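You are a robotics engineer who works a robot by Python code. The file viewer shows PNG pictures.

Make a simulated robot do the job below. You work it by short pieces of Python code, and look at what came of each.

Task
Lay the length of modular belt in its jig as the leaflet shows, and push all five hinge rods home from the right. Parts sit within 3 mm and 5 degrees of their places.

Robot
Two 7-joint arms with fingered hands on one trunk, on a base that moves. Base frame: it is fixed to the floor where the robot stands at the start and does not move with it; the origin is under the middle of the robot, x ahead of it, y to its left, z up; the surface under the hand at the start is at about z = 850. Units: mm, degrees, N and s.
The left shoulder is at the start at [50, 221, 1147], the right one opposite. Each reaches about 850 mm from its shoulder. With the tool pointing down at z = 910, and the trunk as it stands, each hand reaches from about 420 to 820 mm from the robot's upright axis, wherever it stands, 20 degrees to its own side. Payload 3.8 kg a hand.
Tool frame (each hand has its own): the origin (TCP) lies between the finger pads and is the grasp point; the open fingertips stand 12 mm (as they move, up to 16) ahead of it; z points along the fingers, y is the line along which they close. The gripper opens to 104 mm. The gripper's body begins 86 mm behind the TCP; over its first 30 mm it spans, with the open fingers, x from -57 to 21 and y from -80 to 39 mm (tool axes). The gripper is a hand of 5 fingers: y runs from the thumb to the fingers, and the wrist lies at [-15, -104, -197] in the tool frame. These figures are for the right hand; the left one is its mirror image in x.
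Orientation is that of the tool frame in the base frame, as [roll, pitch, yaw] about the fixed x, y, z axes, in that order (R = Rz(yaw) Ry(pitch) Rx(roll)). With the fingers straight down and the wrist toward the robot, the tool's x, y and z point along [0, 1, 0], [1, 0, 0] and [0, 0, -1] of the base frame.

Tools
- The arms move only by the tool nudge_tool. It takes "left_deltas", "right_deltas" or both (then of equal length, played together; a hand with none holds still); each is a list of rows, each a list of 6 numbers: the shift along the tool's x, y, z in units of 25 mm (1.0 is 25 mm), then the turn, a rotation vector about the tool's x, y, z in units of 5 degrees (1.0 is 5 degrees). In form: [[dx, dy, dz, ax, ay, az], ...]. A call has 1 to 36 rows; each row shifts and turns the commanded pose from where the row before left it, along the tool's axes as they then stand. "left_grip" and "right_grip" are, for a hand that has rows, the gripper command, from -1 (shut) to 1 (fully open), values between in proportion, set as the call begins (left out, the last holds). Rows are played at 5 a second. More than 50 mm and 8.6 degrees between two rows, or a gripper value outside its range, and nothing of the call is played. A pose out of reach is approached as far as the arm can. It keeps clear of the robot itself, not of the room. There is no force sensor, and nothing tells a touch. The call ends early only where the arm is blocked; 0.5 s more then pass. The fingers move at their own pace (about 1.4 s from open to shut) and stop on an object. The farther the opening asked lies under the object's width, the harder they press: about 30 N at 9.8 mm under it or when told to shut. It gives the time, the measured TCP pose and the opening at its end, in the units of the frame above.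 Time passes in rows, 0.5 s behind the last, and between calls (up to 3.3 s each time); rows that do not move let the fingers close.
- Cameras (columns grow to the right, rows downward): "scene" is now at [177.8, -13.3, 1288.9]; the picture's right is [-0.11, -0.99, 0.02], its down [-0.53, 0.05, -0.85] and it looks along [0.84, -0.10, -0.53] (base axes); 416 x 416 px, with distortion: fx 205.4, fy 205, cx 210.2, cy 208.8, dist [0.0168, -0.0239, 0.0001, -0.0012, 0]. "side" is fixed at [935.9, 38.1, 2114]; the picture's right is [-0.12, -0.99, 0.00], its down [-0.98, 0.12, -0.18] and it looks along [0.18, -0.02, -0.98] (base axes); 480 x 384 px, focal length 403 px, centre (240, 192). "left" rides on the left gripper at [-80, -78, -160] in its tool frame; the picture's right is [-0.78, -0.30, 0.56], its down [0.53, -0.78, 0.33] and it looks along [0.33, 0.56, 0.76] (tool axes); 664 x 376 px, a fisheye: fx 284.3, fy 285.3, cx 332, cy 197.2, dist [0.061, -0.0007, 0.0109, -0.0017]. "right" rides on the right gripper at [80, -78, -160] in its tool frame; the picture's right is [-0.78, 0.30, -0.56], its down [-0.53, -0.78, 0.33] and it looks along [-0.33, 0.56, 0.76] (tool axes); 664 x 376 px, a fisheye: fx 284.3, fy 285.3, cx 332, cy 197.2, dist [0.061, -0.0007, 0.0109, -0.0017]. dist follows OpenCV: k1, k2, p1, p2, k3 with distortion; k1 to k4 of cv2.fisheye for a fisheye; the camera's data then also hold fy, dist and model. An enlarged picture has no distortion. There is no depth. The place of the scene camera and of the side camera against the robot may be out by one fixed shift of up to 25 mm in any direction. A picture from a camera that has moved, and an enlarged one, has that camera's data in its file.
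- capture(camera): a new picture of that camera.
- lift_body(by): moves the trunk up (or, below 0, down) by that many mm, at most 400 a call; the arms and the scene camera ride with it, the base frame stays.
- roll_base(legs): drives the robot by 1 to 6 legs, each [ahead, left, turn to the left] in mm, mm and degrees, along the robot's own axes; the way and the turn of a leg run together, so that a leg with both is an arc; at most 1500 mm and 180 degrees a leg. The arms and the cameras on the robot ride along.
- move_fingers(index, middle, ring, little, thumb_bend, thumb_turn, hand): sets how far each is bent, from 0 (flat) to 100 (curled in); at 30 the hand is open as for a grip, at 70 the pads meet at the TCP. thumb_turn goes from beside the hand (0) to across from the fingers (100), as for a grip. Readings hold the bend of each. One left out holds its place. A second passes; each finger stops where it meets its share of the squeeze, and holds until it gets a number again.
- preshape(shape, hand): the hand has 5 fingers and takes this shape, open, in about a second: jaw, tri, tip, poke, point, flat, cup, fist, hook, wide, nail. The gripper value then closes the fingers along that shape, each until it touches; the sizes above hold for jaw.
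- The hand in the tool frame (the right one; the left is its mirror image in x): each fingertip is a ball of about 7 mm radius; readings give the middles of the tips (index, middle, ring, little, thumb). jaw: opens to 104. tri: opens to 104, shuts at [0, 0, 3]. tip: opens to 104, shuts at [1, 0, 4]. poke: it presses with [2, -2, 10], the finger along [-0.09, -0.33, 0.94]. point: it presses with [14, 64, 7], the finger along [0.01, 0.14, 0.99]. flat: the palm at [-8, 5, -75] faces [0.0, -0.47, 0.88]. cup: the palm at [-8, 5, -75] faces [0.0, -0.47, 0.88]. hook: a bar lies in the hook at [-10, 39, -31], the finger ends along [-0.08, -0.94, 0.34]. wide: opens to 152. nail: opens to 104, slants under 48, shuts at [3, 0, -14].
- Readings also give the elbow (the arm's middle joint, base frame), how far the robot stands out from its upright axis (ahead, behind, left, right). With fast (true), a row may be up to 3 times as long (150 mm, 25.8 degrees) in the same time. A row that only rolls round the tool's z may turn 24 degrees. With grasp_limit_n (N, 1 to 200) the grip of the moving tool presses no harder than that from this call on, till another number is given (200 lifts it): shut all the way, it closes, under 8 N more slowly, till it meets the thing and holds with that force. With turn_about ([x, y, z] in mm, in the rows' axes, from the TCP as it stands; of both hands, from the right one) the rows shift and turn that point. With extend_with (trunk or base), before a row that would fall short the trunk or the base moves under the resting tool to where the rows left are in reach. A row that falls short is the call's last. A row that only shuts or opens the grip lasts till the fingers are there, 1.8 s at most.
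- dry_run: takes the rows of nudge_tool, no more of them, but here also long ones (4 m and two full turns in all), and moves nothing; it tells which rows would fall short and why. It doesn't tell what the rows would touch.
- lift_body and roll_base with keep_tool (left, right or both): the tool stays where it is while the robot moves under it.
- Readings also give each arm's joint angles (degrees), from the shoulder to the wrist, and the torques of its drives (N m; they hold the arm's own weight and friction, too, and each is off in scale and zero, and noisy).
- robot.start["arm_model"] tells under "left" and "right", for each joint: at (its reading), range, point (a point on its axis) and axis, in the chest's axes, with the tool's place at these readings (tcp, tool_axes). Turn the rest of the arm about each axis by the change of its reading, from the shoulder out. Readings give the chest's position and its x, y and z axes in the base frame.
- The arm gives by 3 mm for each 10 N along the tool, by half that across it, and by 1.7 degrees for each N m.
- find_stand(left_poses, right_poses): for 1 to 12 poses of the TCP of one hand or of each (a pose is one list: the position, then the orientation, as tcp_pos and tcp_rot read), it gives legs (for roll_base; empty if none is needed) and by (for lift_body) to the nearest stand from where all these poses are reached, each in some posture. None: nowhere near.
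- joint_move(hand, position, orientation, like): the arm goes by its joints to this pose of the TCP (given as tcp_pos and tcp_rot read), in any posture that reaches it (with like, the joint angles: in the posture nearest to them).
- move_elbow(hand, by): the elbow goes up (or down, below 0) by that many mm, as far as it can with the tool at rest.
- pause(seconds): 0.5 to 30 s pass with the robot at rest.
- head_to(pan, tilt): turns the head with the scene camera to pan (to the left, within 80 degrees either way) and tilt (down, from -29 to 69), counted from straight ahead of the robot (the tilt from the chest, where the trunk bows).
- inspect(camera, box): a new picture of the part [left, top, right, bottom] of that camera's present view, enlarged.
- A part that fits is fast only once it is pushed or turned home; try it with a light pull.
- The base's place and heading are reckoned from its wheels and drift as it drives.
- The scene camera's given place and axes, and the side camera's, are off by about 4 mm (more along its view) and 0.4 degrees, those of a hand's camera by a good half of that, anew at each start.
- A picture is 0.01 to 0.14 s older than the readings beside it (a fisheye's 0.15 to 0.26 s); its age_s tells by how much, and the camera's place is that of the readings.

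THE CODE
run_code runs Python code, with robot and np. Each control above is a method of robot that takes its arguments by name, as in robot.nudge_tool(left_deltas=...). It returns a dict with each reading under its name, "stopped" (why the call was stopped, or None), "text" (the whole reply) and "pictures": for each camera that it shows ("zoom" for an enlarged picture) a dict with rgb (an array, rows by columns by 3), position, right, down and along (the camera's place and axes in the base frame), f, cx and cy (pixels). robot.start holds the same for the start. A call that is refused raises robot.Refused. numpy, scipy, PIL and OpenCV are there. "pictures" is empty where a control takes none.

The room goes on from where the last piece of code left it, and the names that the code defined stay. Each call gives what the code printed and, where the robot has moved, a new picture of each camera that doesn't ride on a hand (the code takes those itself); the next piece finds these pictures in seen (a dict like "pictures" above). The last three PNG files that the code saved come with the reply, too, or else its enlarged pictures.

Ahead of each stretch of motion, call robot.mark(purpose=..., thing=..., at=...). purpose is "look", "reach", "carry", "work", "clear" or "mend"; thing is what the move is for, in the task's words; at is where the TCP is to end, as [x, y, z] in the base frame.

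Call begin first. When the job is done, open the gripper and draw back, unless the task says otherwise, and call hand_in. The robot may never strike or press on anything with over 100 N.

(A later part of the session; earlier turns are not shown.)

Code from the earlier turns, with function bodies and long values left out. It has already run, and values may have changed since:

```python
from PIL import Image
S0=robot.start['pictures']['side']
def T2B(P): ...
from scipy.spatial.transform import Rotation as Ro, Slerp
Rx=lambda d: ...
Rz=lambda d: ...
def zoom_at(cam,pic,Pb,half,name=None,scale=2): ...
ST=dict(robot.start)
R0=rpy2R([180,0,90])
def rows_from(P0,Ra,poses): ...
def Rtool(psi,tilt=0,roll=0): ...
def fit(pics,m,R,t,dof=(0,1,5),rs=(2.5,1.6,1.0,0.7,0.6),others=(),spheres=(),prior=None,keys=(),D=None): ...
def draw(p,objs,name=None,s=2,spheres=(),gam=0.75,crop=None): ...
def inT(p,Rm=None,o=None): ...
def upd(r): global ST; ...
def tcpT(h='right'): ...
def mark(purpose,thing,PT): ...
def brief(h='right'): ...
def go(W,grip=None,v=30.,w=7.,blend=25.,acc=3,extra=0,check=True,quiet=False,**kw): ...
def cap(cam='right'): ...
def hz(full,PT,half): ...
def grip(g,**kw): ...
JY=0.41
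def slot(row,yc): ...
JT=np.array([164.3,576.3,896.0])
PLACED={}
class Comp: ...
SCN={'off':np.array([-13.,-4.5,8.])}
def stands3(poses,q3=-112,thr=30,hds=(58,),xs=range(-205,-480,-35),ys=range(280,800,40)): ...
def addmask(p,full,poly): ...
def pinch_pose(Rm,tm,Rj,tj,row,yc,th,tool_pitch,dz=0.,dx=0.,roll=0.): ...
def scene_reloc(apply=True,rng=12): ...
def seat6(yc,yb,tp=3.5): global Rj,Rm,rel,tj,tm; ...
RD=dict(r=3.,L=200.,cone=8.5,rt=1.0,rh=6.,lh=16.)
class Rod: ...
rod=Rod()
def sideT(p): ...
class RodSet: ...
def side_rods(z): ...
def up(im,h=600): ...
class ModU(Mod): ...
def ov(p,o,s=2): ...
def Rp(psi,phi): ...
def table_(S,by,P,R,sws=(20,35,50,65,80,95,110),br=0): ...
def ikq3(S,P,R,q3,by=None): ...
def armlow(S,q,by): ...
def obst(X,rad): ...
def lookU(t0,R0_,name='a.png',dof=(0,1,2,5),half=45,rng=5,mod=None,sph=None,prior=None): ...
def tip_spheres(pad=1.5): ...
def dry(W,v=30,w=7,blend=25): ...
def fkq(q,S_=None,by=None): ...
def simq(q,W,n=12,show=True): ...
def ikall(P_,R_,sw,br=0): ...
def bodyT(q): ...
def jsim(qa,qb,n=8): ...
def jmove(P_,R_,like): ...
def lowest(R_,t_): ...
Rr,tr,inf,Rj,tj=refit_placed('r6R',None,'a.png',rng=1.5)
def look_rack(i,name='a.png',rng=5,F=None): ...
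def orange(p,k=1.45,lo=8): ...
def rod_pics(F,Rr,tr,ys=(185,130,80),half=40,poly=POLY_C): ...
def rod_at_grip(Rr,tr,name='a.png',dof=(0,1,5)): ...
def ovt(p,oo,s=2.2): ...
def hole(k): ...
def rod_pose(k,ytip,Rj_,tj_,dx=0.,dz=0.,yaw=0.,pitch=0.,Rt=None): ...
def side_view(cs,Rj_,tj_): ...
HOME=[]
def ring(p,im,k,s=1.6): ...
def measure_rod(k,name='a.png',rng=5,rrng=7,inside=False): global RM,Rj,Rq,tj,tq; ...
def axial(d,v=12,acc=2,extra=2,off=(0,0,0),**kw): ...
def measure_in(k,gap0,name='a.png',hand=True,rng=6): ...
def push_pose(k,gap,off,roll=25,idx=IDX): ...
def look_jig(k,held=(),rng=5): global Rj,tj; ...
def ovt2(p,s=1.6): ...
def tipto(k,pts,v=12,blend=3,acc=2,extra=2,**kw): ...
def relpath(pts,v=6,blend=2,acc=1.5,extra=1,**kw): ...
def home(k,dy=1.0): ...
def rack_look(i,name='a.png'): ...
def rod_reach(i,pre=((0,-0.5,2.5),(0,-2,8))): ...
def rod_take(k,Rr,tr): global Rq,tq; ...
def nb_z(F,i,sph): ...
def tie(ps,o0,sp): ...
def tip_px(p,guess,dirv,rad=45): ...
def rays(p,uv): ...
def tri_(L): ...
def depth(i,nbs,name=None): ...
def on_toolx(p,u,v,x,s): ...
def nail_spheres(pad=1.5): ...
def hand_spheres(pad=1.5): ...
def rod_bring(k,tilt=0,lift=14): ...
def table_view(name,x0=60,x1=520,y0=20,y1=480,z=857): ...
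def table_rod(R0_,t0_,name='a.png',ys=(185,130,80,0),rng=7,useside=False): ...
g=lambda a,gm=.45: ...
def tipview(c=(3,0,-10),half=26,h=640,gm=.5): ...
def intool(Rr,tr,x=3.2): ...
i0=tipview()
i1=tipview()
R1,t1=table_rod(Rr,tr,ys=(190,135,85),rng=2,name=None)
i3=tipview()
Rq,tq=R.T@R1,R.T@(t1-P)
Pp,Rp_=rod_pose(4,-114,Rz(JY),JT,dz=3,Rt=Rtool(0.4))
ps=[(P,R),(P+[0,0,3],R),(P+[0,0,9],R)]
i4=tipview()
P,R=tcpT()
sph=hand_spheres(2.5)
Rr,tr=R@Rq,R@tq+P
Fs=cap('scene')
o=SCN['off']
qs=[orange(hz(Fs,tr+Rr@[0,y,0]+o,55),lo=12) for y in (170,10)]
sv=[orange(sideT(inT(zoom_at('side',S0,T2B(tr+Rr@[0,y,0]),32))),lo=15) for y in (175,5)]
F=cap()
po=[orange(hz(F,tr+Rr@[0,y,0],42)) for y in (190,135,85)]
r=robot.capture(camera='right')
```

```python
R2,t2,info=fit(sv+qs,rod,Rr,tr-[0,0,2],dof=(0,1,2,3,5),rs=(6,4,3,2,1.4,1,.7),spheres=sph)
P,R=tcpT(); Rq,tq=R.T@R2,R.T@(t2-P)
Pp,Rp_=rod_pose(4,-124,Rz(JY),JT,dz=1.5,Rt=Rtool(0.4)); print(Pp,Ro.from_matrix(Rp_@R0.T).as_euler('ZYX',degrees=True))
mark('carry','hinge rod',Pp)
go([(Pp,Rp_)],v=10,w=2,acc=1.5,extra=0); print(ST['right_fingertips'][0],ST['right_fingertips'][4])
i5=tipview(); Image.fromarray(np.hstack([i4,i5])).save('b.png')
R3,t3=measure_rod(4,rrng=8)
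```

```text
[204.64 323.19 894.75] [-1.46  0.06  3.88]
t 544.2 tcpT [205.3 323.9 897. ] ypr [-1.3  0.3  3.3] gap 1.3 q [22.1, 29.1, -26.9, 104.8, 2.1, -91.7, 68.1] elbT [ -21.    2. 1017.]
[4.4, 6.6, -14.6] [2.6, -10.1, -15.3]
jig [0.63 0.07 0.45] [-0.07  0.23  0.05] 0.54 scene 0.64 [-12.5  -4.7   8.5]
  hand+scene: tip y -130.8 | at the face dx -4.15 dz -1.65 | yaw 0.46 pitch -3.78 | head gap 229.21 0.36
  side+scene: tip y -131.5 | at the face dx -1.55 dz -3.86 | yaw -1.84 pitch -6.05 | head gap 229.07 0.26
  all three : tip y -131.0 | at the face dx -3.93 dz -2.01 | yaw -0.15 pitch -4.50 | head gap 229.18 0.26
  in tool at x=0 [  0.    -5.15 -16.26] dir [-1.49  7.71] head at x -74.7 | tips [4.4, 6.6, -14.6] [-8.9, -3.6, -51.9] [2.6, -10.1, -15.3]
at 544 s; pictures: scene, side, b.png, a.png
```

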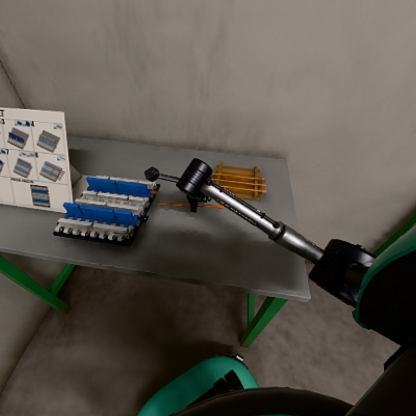

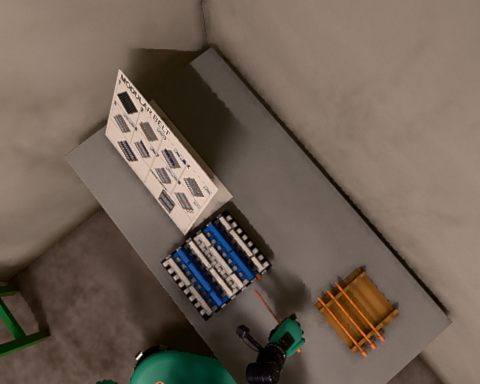

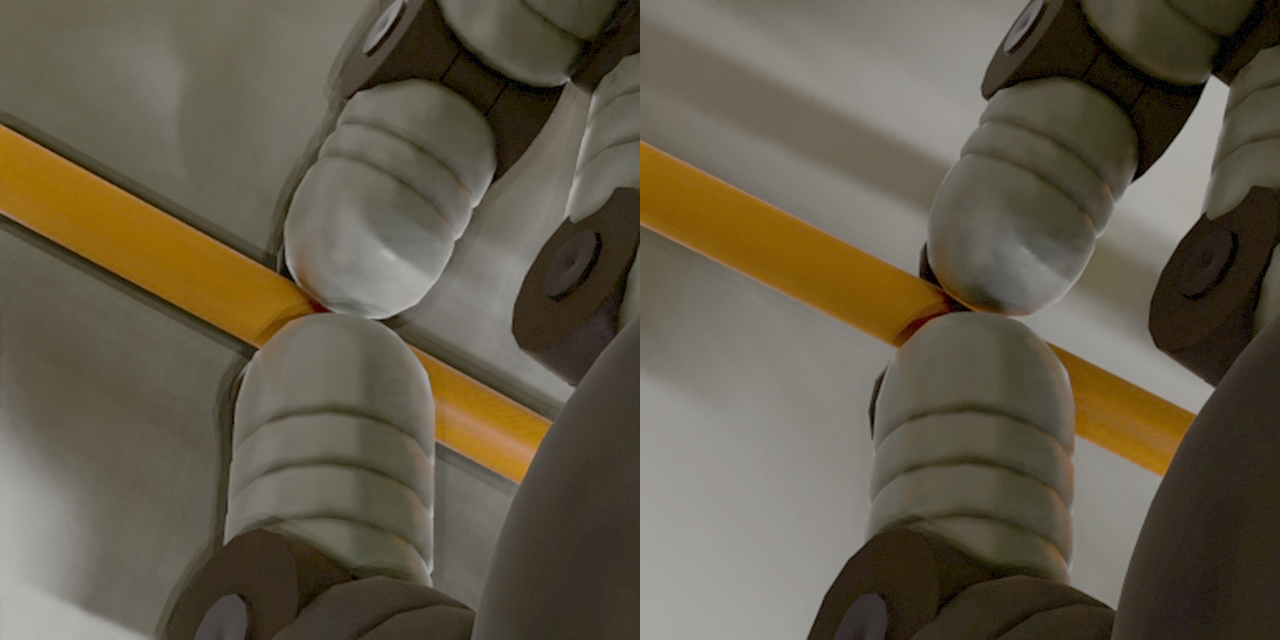

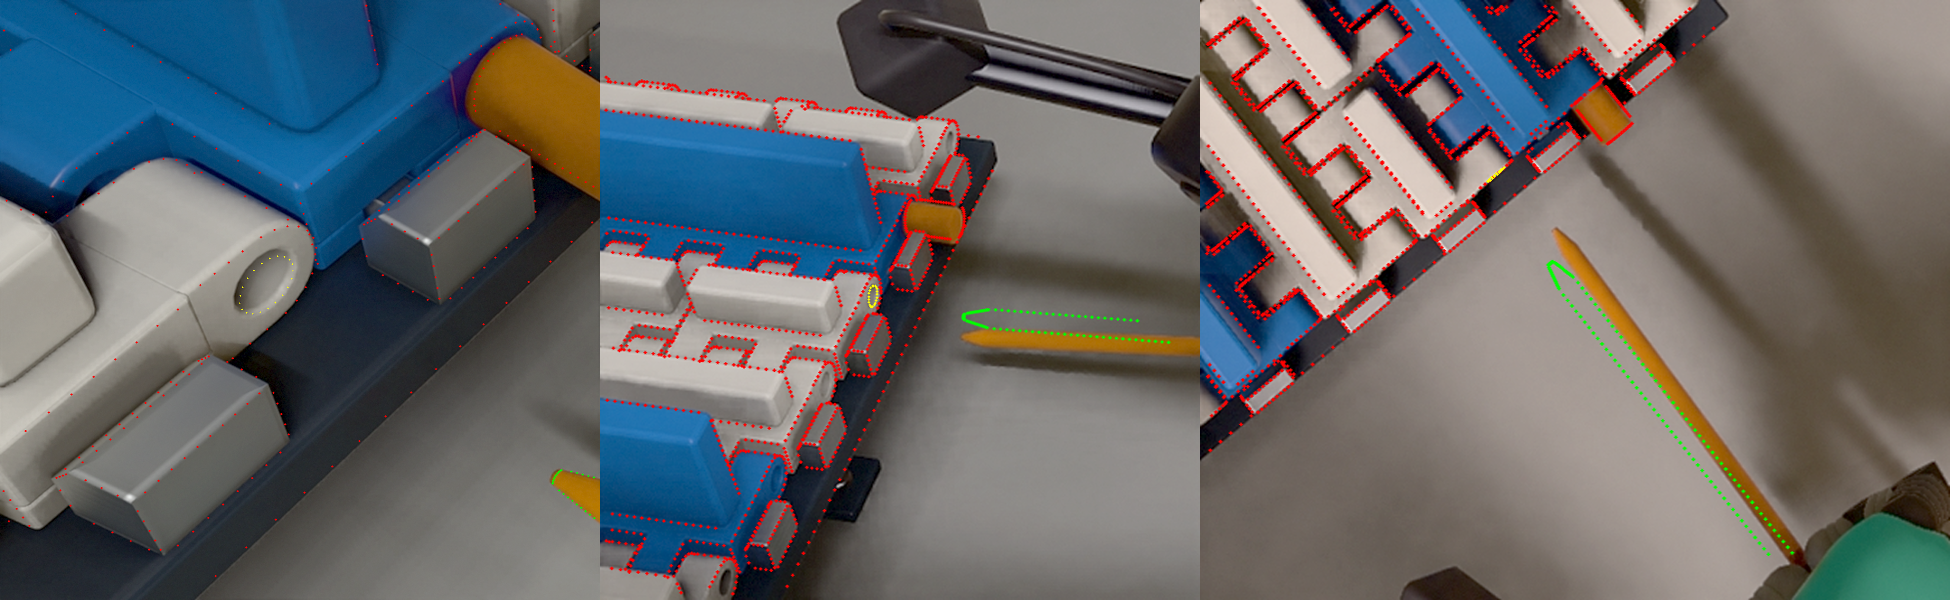

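```python
def rod_views(k,Rr,tr,ys_h=(185,130,85),half=42):
    "pictures of the held rod from the three cameras, all referred to the jig as last seen (Rj,tj)"
    F=cap(); h=hole(k); sph=hand_spheres(2.5); Cm=Comp(list(PLACED.values())+HOME)
    ph=[orange(hz(F,tr+Rr@[0,y,0],half)) for y in ys_h]
    Fs=cap('scene'); o=SCN['off']; so=[(c+o,r) for c,r in sph]; ho=[(rod,Rr,tr+o)]
    ps=[hz(Fs,c+o,55) for c in (tj+Rj@[h[0],-108,7],slot(1.3,-60),slot(5.5,-60),slot(3.5,20),slot(1.3,60))]
    Ra,ta,i2=fit(ps,Cm,Rz(JY),JT+o,dof=(0,1,2,5),rs=(3,2,1.2,.8,.6),others=ho,spheres=so)
    qs=[]
    for q in (hz(Fs,tr+Rr@[0,175,0]+o,55),hz(Fs,tr+Rr@[0,95,0]+o,55),hz(Fs,tr+Rr@[0,5,0]+o,55)):
        q=orange(q,lo=12); D=Rj@Ra.T; q['position']=D@(q['position']-ta)+tj
        for k_ in ('right','down','along'): q[k_]=D@q[k_]
        qs.append(q)
    sv=[orange(p,lo=15) for p in side_view([tr+Rr@[0,175,0],tr+Rr@[0,5,0]],Rj,tj)]
    return ph,qs,sv,sph,[(Cm,Rj,tj)]
def rod_rep(k,tag,R_,t_,inf):
    h=hole(k); a=Rj.T@R_[:,1]; b=Rj.T@(t_-tj); tip=b+a*RD['L']
    print('  %s: tip y %.1f dx %.2f dz %.2f | yaw %.2f pitch %.2f'%(tag,tip[1],tip[0]-h[0],tip[2]-h[2],-np.degrees(a[0]),np.degrees(a[2])),inf.get('inl'))
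    return dict(tip=tip[1],dx=tip[0]-h[0],dz=tip[2]-h[2],yaw=-np.degrees(a[0]),pitch=np.degrees(a[2]),inl=inf.get('inl'))
def rod_search(k,piv,st,yaw0,pits,name='a.png',yaws=(0,)):
    "held rod: pivot point piv (T frame) at station st; search pitch"
    global Rq,tq,RM
    Rm=Rz(yaw0)@Rx(np.mean(pits)); ph,qs,sv,sph,oth=rod_views(k,Rm,piv-Rm@[0,st,0]); best=None
    for yw in yaws:
      for pt_ in pits:
        R1=Rz(yaw0+yw)@Rx(pt_); t1=piv-R1@[0,st,0]
        R1,t1,inf=fit(ph+qs+sv,rod,R1,t1,dof=(0,1,2,3,5),rs=(4,3,2,1.4,1,.8),others=oth,spheres=sph)
        sc=inf['inl']*inf['n']
        if best is None or sc>best[0]: best=(sc,R1,t1,inf)
    _,R3,t3,inf=best
    for tag,pp in (('hand+scene',ph+qs),('side+scene',qs+sv),('hand+side ',ph+sv)):
        R2,t2,i3=fit(pp,rod,R3,t3,dof=(0,1,2,3,5),rs=(2,1.4,1,.8),others=oth,spheres=sph); rod_rep(k,tag,R2,t2,i3)
    RM=rod_rep(k,'all three ',R3,t3,inf)
    P,R=tcpT(); Rq,tq=R.T@R3,R.T@(t3-P); intool(R3,t3)
    if name: Image.fromarray(np.hstack([up(draw(p,[(rod,R3,t3)],None,1.4,spheres=sph),400) for p in (ph[0],qs[0],qs[2],sv[0])])).save(name)
    return R3,t3
P,R=tcpT()
R3,t3=rod_search(4,P+R@[3.2,-2,-9],72.4,0.2,(-4,-6,-8,-10,-12))
```

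```text
hand+scene: tip y -125.3 dx 4.01 dz -17.77 | yaw -2.20 pitch -9.54 0.77
  side+scene: tip y -125.4 dx 3.31 dz -16.85 | yaw -2.24 pitch -9.54 0.57
  hand+side : tip y -125.5 dx 3.44 dz -16.51 | yaw -1.80 pitch -8.60 0.82
  all three : tip y -125.4 dx 3.60 dz -17.07 | yaw -2.00 pitch -9.25 0.68
rod in tool [ 3.2  -1.7  -9.29] [ 0.38 12.43] station 72.0
at 544 s; pictures: a.png
```

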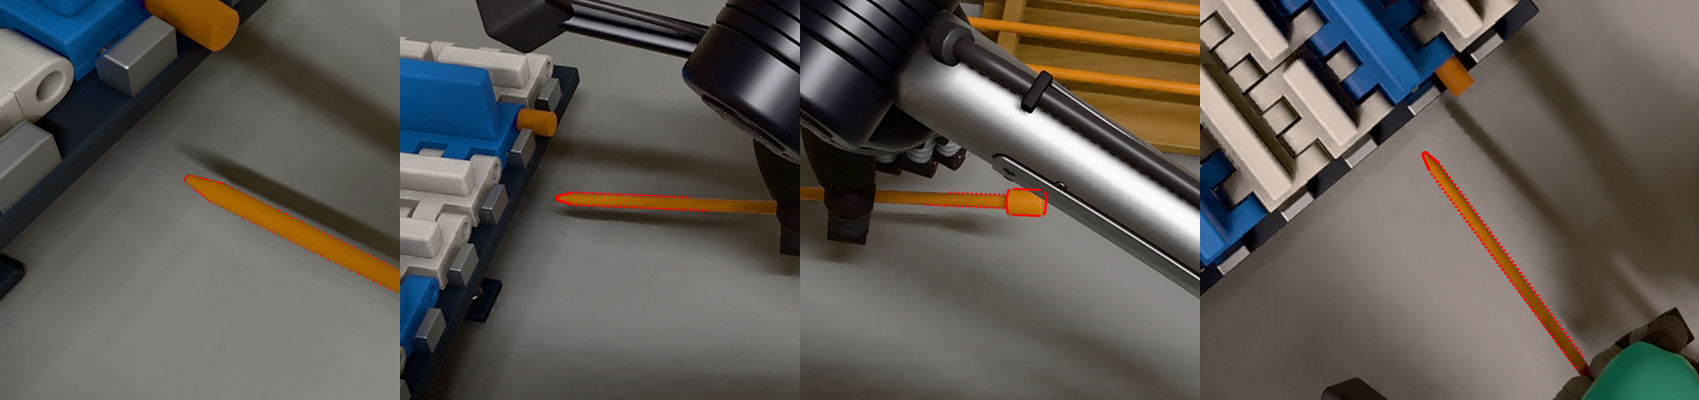

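```python
Pa,Ra_=rod_pose(4,-123,Rj,tj,dz=0); Pb,Rb_=rod_pose(4,-113,Rj,tj,dz=0.5)
print(Pb,Ro.from_matrix(Rb_@R0.T).as_euler('ZYX',degrees=True))
go([(Pa,Ra_),(Pb,Rb_)],v=10,w=4,blend=3,acc=1.2,extra=1); print(ST['right_fingertips'][0],ST['right_fingertips'][4])
i6=tipview(); Image.fromarray(np.hstack([i5,i6])).save('b.png')
F,Cm=look_jig(4,held=[(rod,tcpT()[1]@Rq,tcpT()[1]@tq+tcpT()[0])],rng=2)
P,R=tcpT()
R3,t3=rod_search(4,P+R@[3.2,-1.7,-9.3],72.0,0.4,(0,-2.5,-5))
```

```text
[206.11 336.2  893.9 ] [ 0.72  0.43 12.59]
t 545.6 tcpT [205.9 335.2 892.8] ypr [ 0.7  0.3 12.7] gap 1.2 q [17.3, 30.9, -23.5, 107.0, 5.5, -81.2, 70.8] elbT [ -25.  -22. 1012.]
[4.4, 6.6, -14.6] [3.2, -9.3, -15.0]
jig [ 0.57  1.43 -0.95] [-0.02  0.22  0.04] 0.62 | tips from the hole [[7.9, -142.2, 6.2], [-2.7, -163.2, 39.7], [-8.0, -143.5, 6.3]]
  hand+scene: tip y -115.9 dx 7.79 dz -15.13 | yaw -4.06 pitch -7.52 0.79
  side+scene: tip y -115.0 dx 8.43 dz -15.82 | yaw -3.42 pitch -6.83 0.64
  hand+side : tip y -115.2 dx 8.48 dz -16.66 | yaw -3.45 pitch -6.16 0.84
  all three : tip y -115.4 dx 8.31 dz -15.97 | yaw -3.73 pitch -6.64 0.71
rod in tool [ 3.2  -1.22 -7.25] [ 4.09 18.95] station 71.3
at 546 s; pictures: scene, side, b.png, a.png
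```

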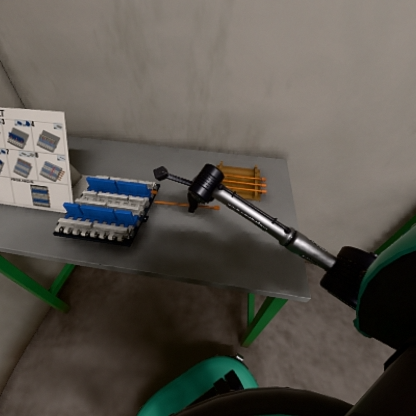

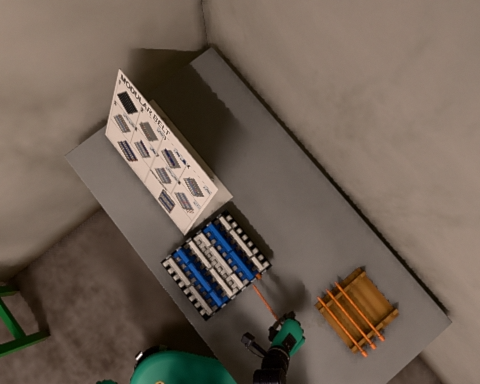

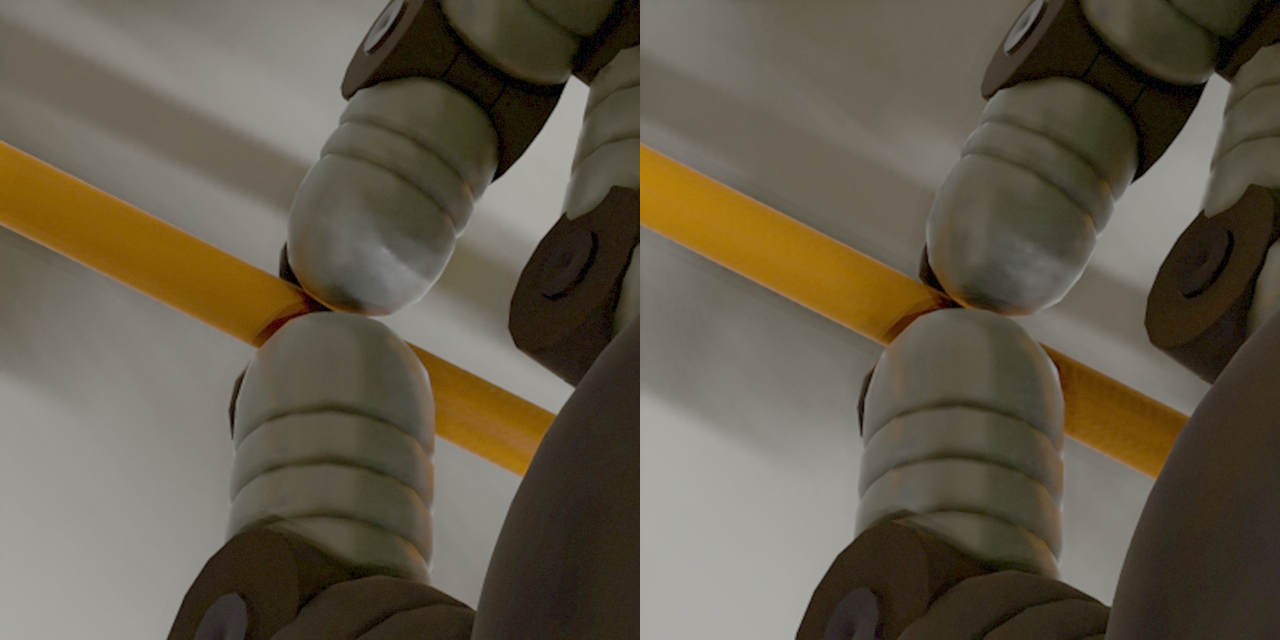

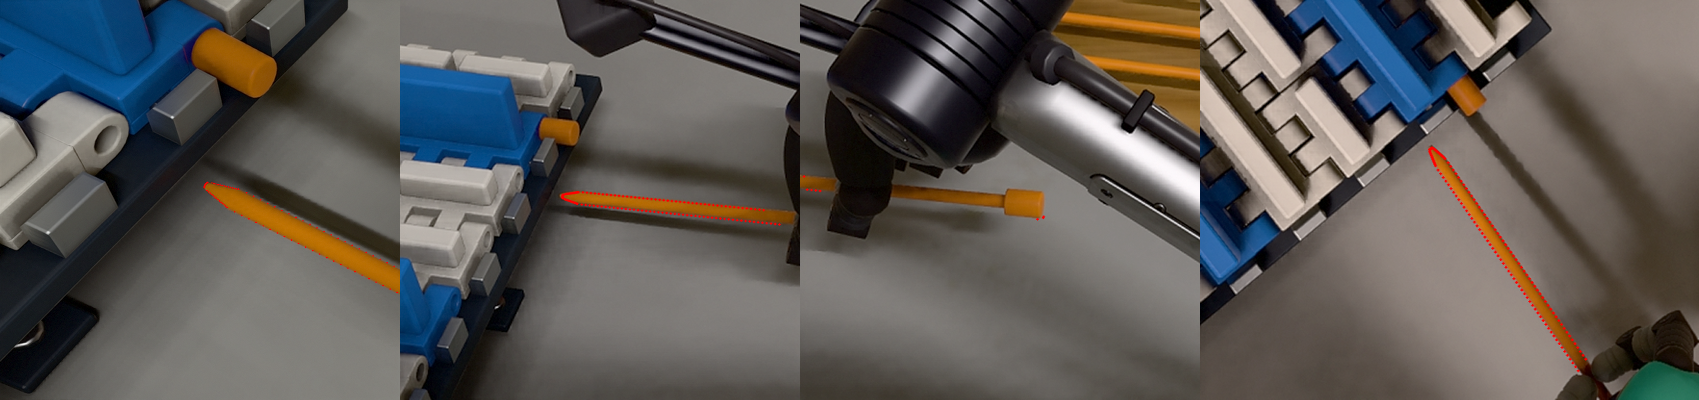

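```python
P,R=tcpT(); d1=Rj@np.array([-RM['dx']-1,1,-RM['dz']+2.5]); d2=d1+Rj@np.array([0,-103.5-RM['tip']-1,0])
upd(robot.nudge_tool(right_deltas=rows_from(P,R,[(P+d1,R),(P+d2,R)]))); brief(); print(ST['right_fingertips'][0],ST['right_fingertips'][4])
i7=tipview(); Image.fromarray(np.hstack([i6,i7])).save('b.png')
F,Cm=look_jig(4,held=[(rod,tcpT()[1]@Rq,tcpT()[1]@tq+tcpT()[0])],rng=2)
P,R=tcpT()
R3,t3=rod_search(4,P+R@[3.2,-1.2,-7.5],71.5,-4,(-6.5,-9,-11))
F=cap(); Image.fromarray(up(g(hz(F,tj+Rj@(hole(4)+[0,-6,0]),24)['rgb'],.6),700)).save('c.png')
```

```text
t 546.4 tcpT [196.  347.6 912.9] ypr [ 0.8  0.2 12.7] gap 1.2 q [19.5, 29.3, -24.3, 108.6, 4.9, -85.3, 70.8] elbT [ -24.   -7. 1014.]
[4.4, 6.6, -14.6] [3.2, -9.3, -15.0]
jig [-0.56  4.73 -0.91] [ 0.02  0.19 -0.1 ] 0.65 | tips from the hole [[-1.1, -133.1, 25.6], [-11.6, -154.2, 59.1], [-17.0, -134.5, 25.8]]
  hand+scene: tip y -102.2 dx -0.30 dz 2.73 | yaw -3.98 pitch -7.32 0.74
  side+scene: tip y -101.9 dx -1.25 dz 3.66 | yaw -3.38 pitch -6.78 0.58
  hand+side : tip y -101.7 dx -1.40 dz 5.18 | yaw -3.28 pitch -5.69 0.75
  all three : tip y -102.0 dx -1.01 dz 3.64 | yaw -3.55 pitch -6.78 0.65
rod in tool [ 3.2  -1.5  -8.28] [ 3.91 19.2 ] station 66.7
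at 546 s; pictures: scene, side, b.png, a.png, c.png
```

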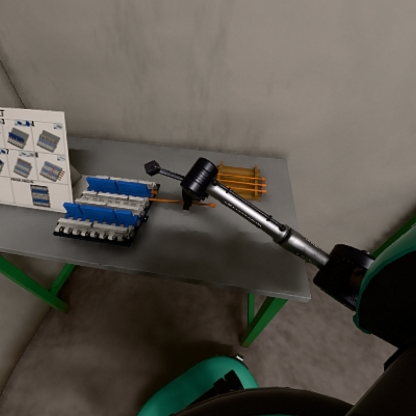

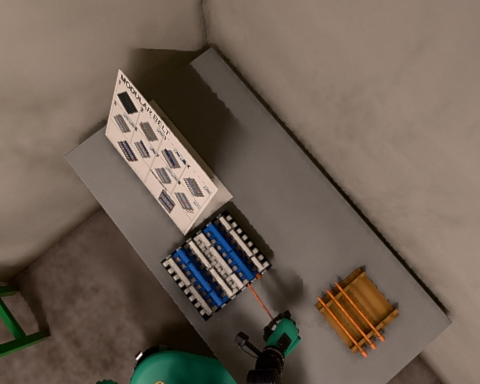

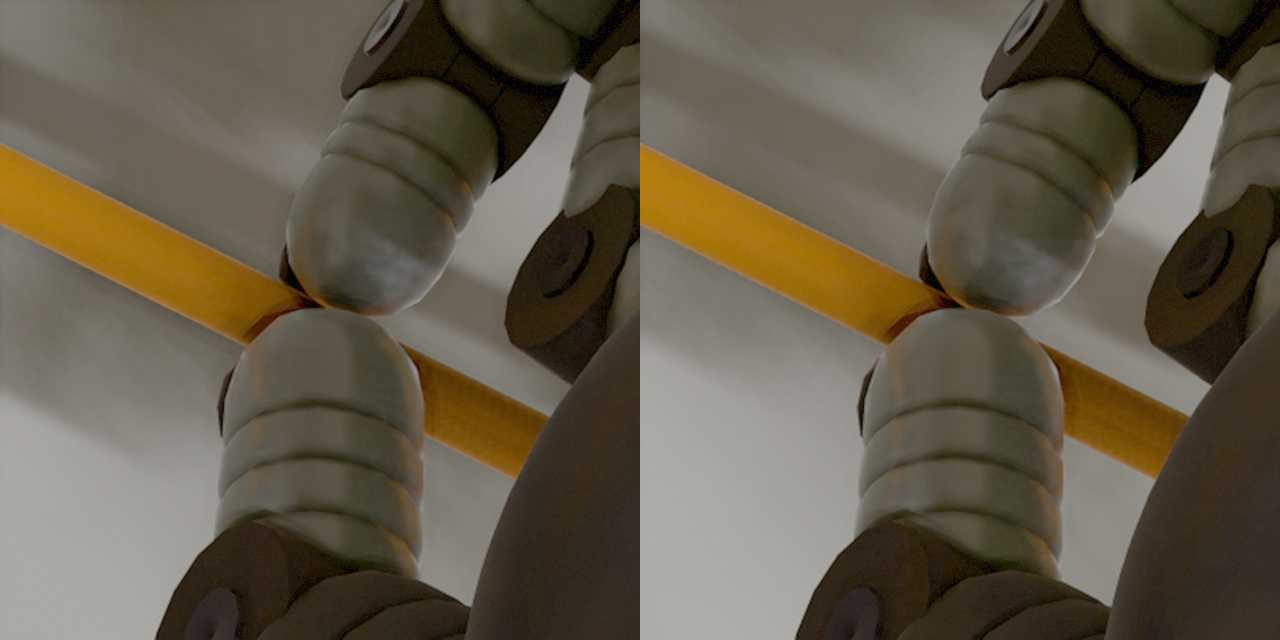

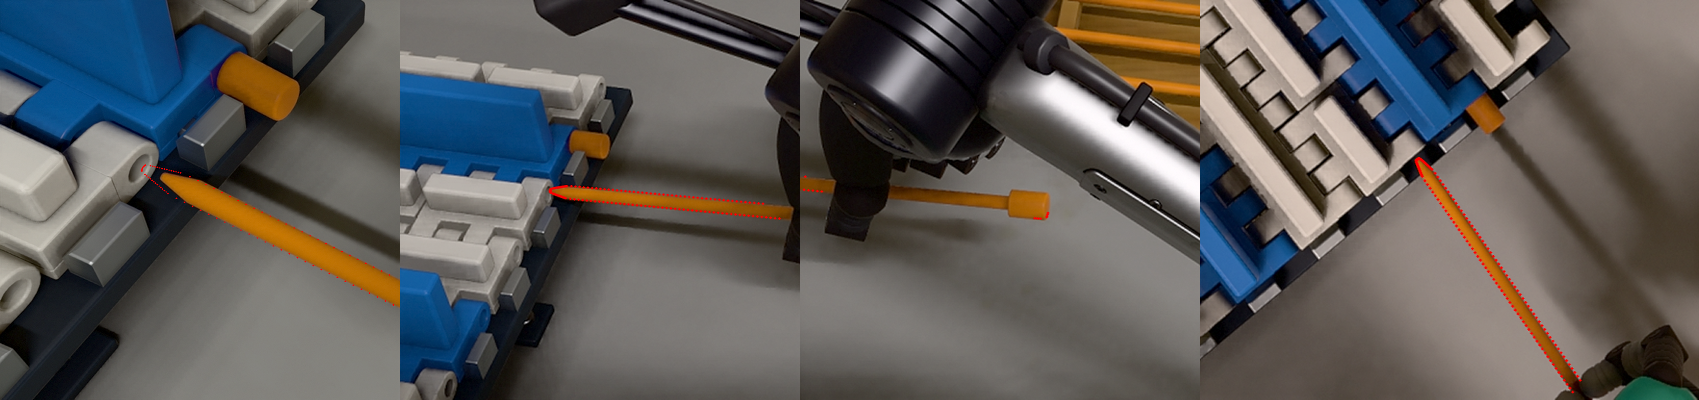

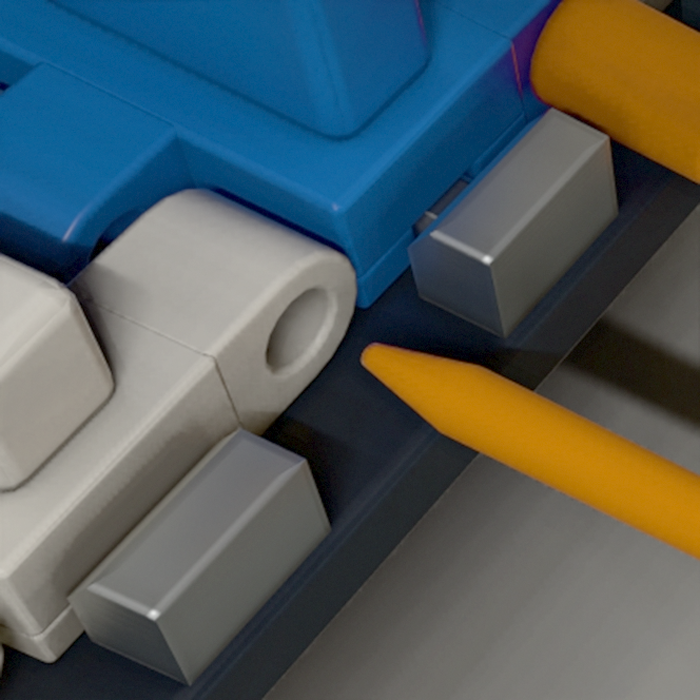

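```python
P,R=tcpT(); mark('work','hinge rod',P+[8,85,-15])
aq=np.array([0,np.radians(3.95),np.radians(19.1)]); aq[0]=np.sqrt(1-aq@aq)
ds=[(0.9,-0.3,-3.0),(1.0,3.5,-3.5),(1.2,9.5,-3.9)]
upd(robot.nudge_tool(right_deltas=rows_from(P,R,[(P+Rj@np.array(d),R) for d in ds])+[[0.]*6])); brief(); print(ST['right_fingertips'][0],ST['right_fingertips'][4],ST['right_joint torques'])
i8=tipview(); Image.fromarray(np.hstack([i7,i8])).save('b.png')
F,Cm=look_jig(4,held=[(rod,tcpT()[1]@Rq,tcpT()[1]@tq+tcpT()[0])],rng=3)
P,R=tcpT()
R3,t3=rod_search(4,P+R@[3.2,-1.4,-8],71.5,-3.6,(-6.5,-8))
F=cap(); Image.fromarray(up(g(hz(F,tj+Rj@(hole(4)+[0,-6,0]),24)['rgb'],.6),700)).save('c.png')
```

```text
t 547.4 tcpT [197.  357.5 908. ] ypr [ 0.7  0.2 12.7] gap 1.2 q [20.6, 27.9, -25.3, 106.6, 4.0, -84.8, 70.9] elbT [ -22.    1. 1011.]
[4.4, 6.6, -14.6] [3.2, -9.3, -15.0] [9.16, 0.72, 3.75, 4.51, -0.72, 0.32, -0.01]
jig [-0.32  3.71 -0.83] [-0.13  0.13 -0.01] 0.63 | tips from the hole [[0.4, -122.1, 21.0], [-10.1, -143.1, 54.5], [-15.5, -123.4, 21.1]]
  hand+scene: tip y -92.2 dx 0.71 dz -1.53 | yaw -3.66 pitch -6.77 0.8
  side+scene: tip y -92.0 dx -0.49 dz -0.22 | yaw -3.42 pitch -6.51 0.6
  hand+side : tip y -96.2 dx -0.40 dz 0.77 | yaw -3.62 pitch -6.65 0.79
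  all three : tip y -92.2 dx 0.06 dz -0.50 | yaw -3.66 pitch -6.72 0.64
rod in tool [ 3.2  -2.07 -8.53] [ 4.07 19.03] station 67.9
at 547 s; pictures: scene, side, b.png, a.png, c.png
```

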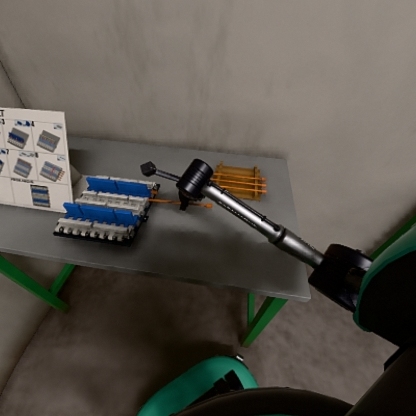

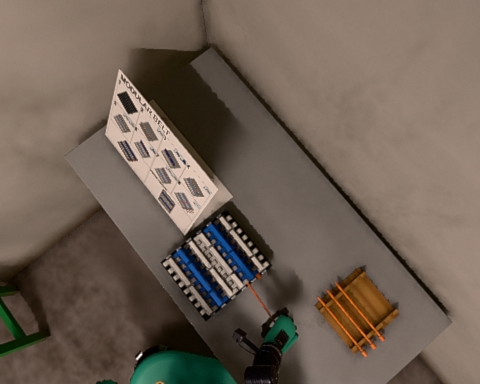

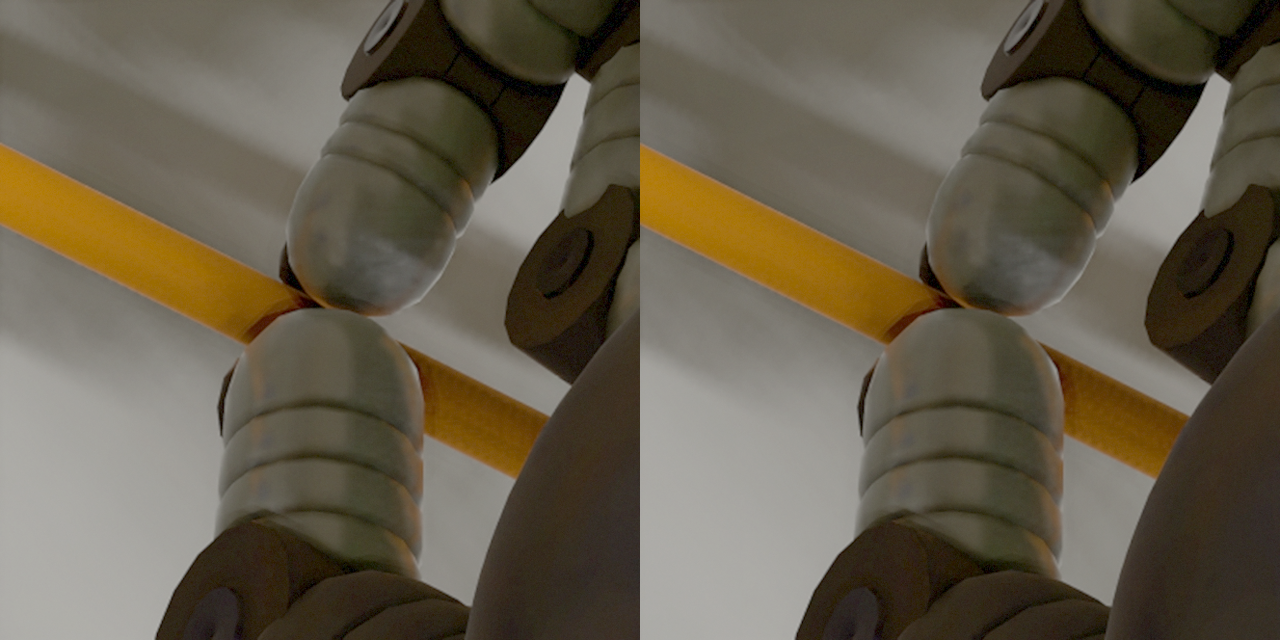

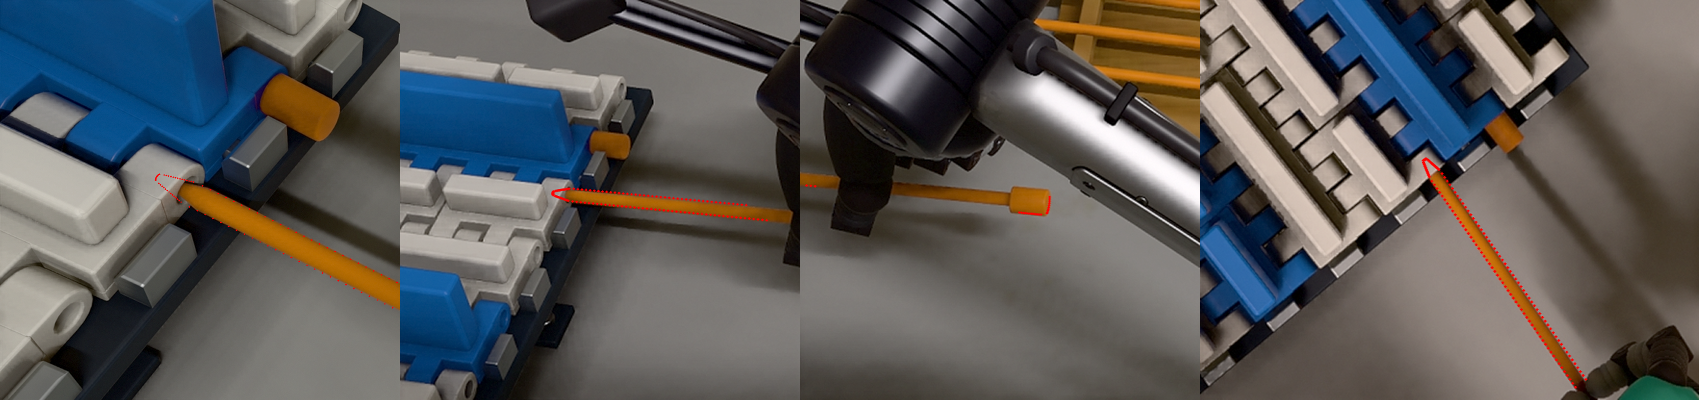

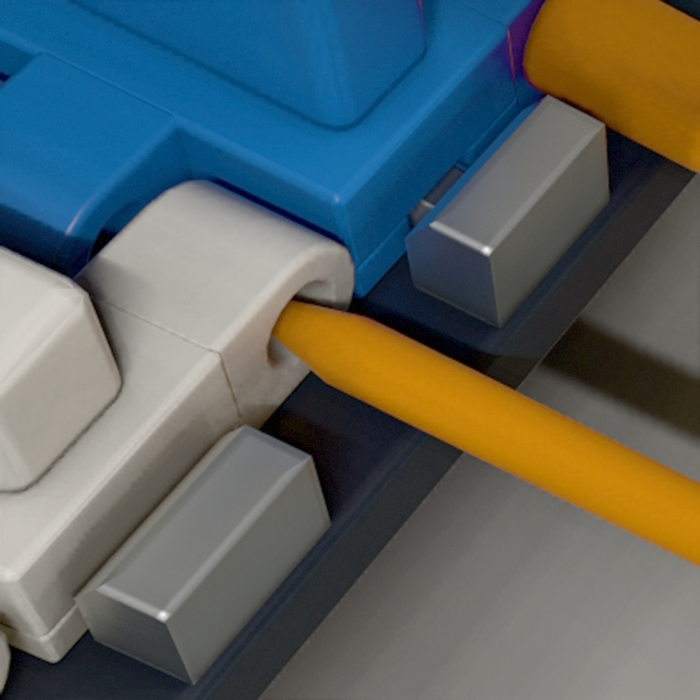

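```python
W=[rod_pose(4,y,Rj,tj,dz=dz,yaw=yw,pitch=pt_) for y,dz,yw,pt_ in ((-89.5,-.6,-2.3,-4.2),(-84,-.5,-.9,-1.6),(-75,-.3,0,0),(-55,0,0,0))]
print([ (p.round(1),Ro.from_matrix(r@R0.T).as_euler('ZYX',degrees=True).round(1)) for p,r in W])
go(W,v=8,w=3.2,blend=2,acc=1.5,extra=2); print(ST['right_fingertips'][0],ST['right_fingertips'][4],ST['right_joint torques'])
i9=tipview(); Image.fromarray(np.hstack([i8,i9])).save('b.png')
F,Cm=look_jig(4,held=[(rod,tcpT()[1]@Rq,tcpT()[1]@tq+tcpT()[0])],rng=5)
P,R=tcpT()
def rod_in(k,piv,st,pits=(0,),name='a.png'):
    global Rq,tq,RM
    Rm=Rj; t0=piv-Rm@[0,st,0]; h=hole(k); yv=(Rj.T@(tj+Rj@h-t0))[1]
    ph,qs,sv,sph,oth=rod_views(k,Rm,t0,ys_h=[y for y in (yv-15,yv-60) if y>60] or [yv-10]); best=None
    for pt_ in pits:
        R1=Rj@Rx(pt_); t1=piv-R1@[0,st,0]
        R1,t1,inf=fit(ph+qs+sv,rod,R1,t1,dof=(0,1,2,3,5),rs=(4,3,2,1.4,1,.8),others=oth,spheres=sph); sc=inf['inl']*inf['n']
        if best is None or sc>best[0]: best=(sc,R1,t1,inf)
    _,R3,t3,inf=best; a=Rj.T@R3[:,1]; b=Rj.T@(t3-tj); at=b+a*(h[1]-b[1])/a[1]; pv=b+a*st
    RM=dict(tip=(b+a*RD['L'])[1],dx=at[0]-h[0],dz=at[2]-h[2],px=pv[0]-h[0],py=pv[1],pz=pv[2]-h[2],yaw=-np.degrees(a[0]),pitch=np.degrees(a[2]),gap=h[1]-b[1])
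    print({k_:round(float(v),2) for k_,v in RM.items()},inf['inl']); intool(R3,t3)
    P,R=tcpT(); Rq,tq=R.T@R3,R.T@(t3-P)
    if name: Image.fromarray(np.hstack([up(draw(p,[(rod,R3,t3)],None,1.4,spheres=sph),400) for p in (ph[0],qs[0],qs[2],sv[0])])).save(name)
    return R3,t3
R3,t3=rod_in(4,P+R@[3.2,-1.6,-8.3],71.5,pits=(0,-1.5,1.5))
```

```text
[(array([200. , 360. , 902.1]), array([ 2.1,  0.2, 15.2])), (array([203.2, 365.5, 896.3]), array([ 3.5,  0. , 17.8])), (array([205.2, 374.8, 892.8]), array([ 4.4, -0.1, 19.4])), (array([205.1, 394.8, 893.1]), array([ 4.4, -0.1, 19.4]))]
t 549.4 tcpT [205.  394.5 893. ] ypr [ 4.3 -0.1 19.8] gap 1.4 q [21.2, 25.2, -25.2, 100.3, 5.5, -73.1, 70.3] elbT [ -28.   12. 1009.]
[4.4, 6.6, -14.6] [1.8, -10.1, -14.9] [8.94, 0.32, 3.53, 5.0, -0.63, 0.37, 0.02]
jig [-1.29 -1.11 -0.04] [-0.06  0.2   0.08] 0.68 | tips from the hole [[9.3, -81.8, 5.6], [0.3, -107.4, 36.2], [-7.1, -85.5, 4.9]]
{'tip': -61.29, 'dx': -0.5, 'dz': -0.02, 'px': 1.65, 'py': -188.01, 'pz': -2.15, 'yaw': 1.39, 'pitch': 1.38, 'gap': 159.97} 0.71
rod in tool [ 3.2  -1.24 -7.05] [ 2.62 18.01] station 79.1
at 549 s; pictures: scene, side, b.png, a.png
```

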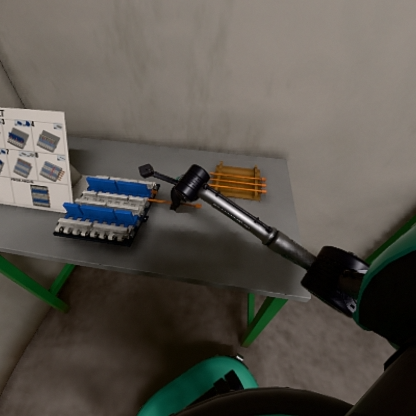

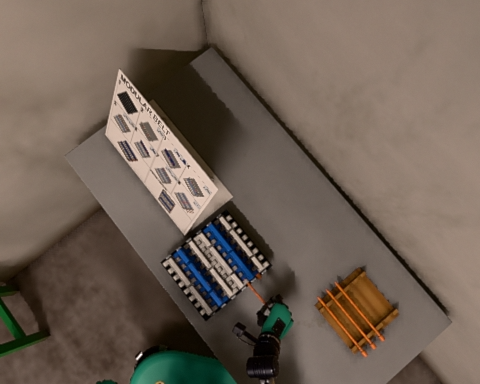

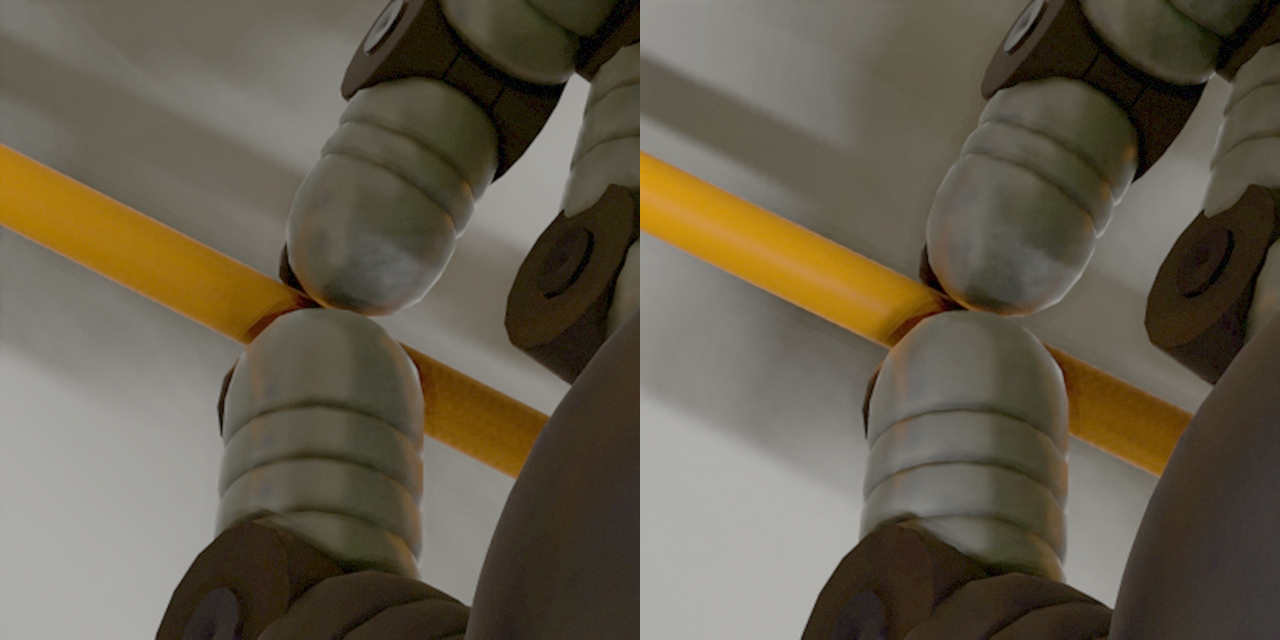

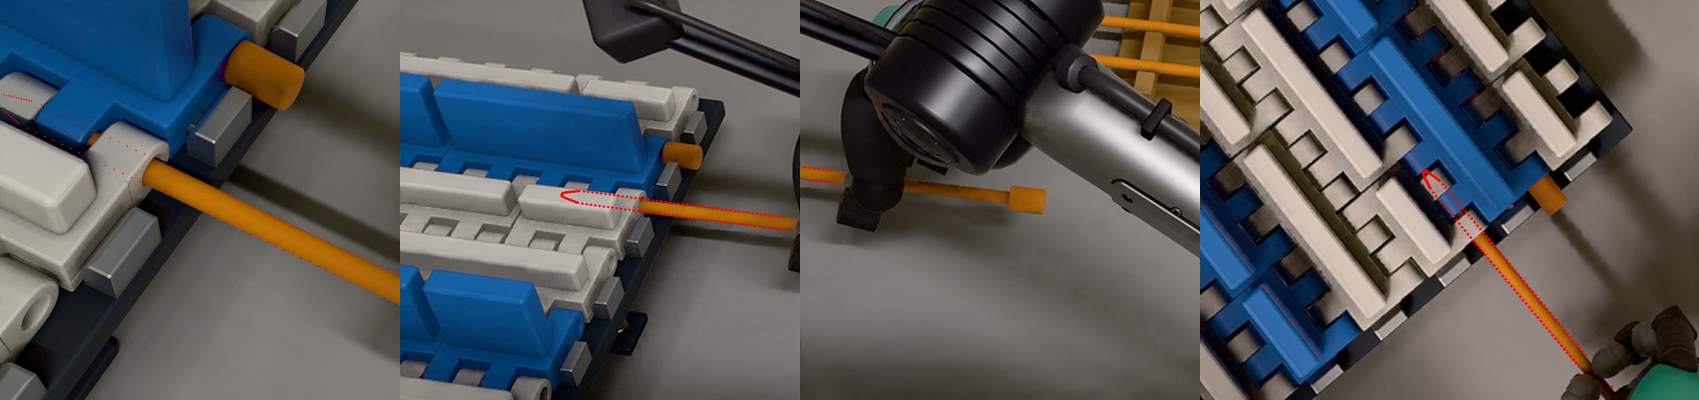

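```python
relpath([(-0.8,10,1.3),(-1.6,55,2.3)],v=11,blend=2,acc=2,extra=2)
print(ST['right_fingertips'][0],ST['right_fingertips'][4])
F,Cm=look_jig(4,rng=4)
print(measure_in(4,99))
```

```text
t 551.3 tcpT [203.1 450.2 896.8] ypr [ 4.4 -0.1 19.8] gap 1.2 q [28.8, 18.4, -29.7, 91.2, 2.2, -73.3, 71.8] elbT [ -20.   64. 1013.]
  tq [10.22, -1.0, 3.36, 5.46, -0.7, 0.44, 0.04] None
[4.4, 6.6, -14.6] [3.4, -10.0, -15.2]
jig [-1.05  0.2   0.81] [-0.07  0.1   0.03] 0.73 | tips from the hole [[7.6, -27.3, 8.3], [-1.4, -52.9, 38.9], [-8.9, -29.6, 8.4]]
rod 4: head gap 98.92 | at the face dx -1.31 dz 0.79 | at the head dx -0.45 dz 2.00 {'n': 75, 'used': 72, 'med': 0.213, 'inl': 0.61} scene 0.64
(np.float64(98.92493718181277), array([  37.65, -198.42,    9.1 ]))
at 551 s; pictures: scene, side, a.png
```

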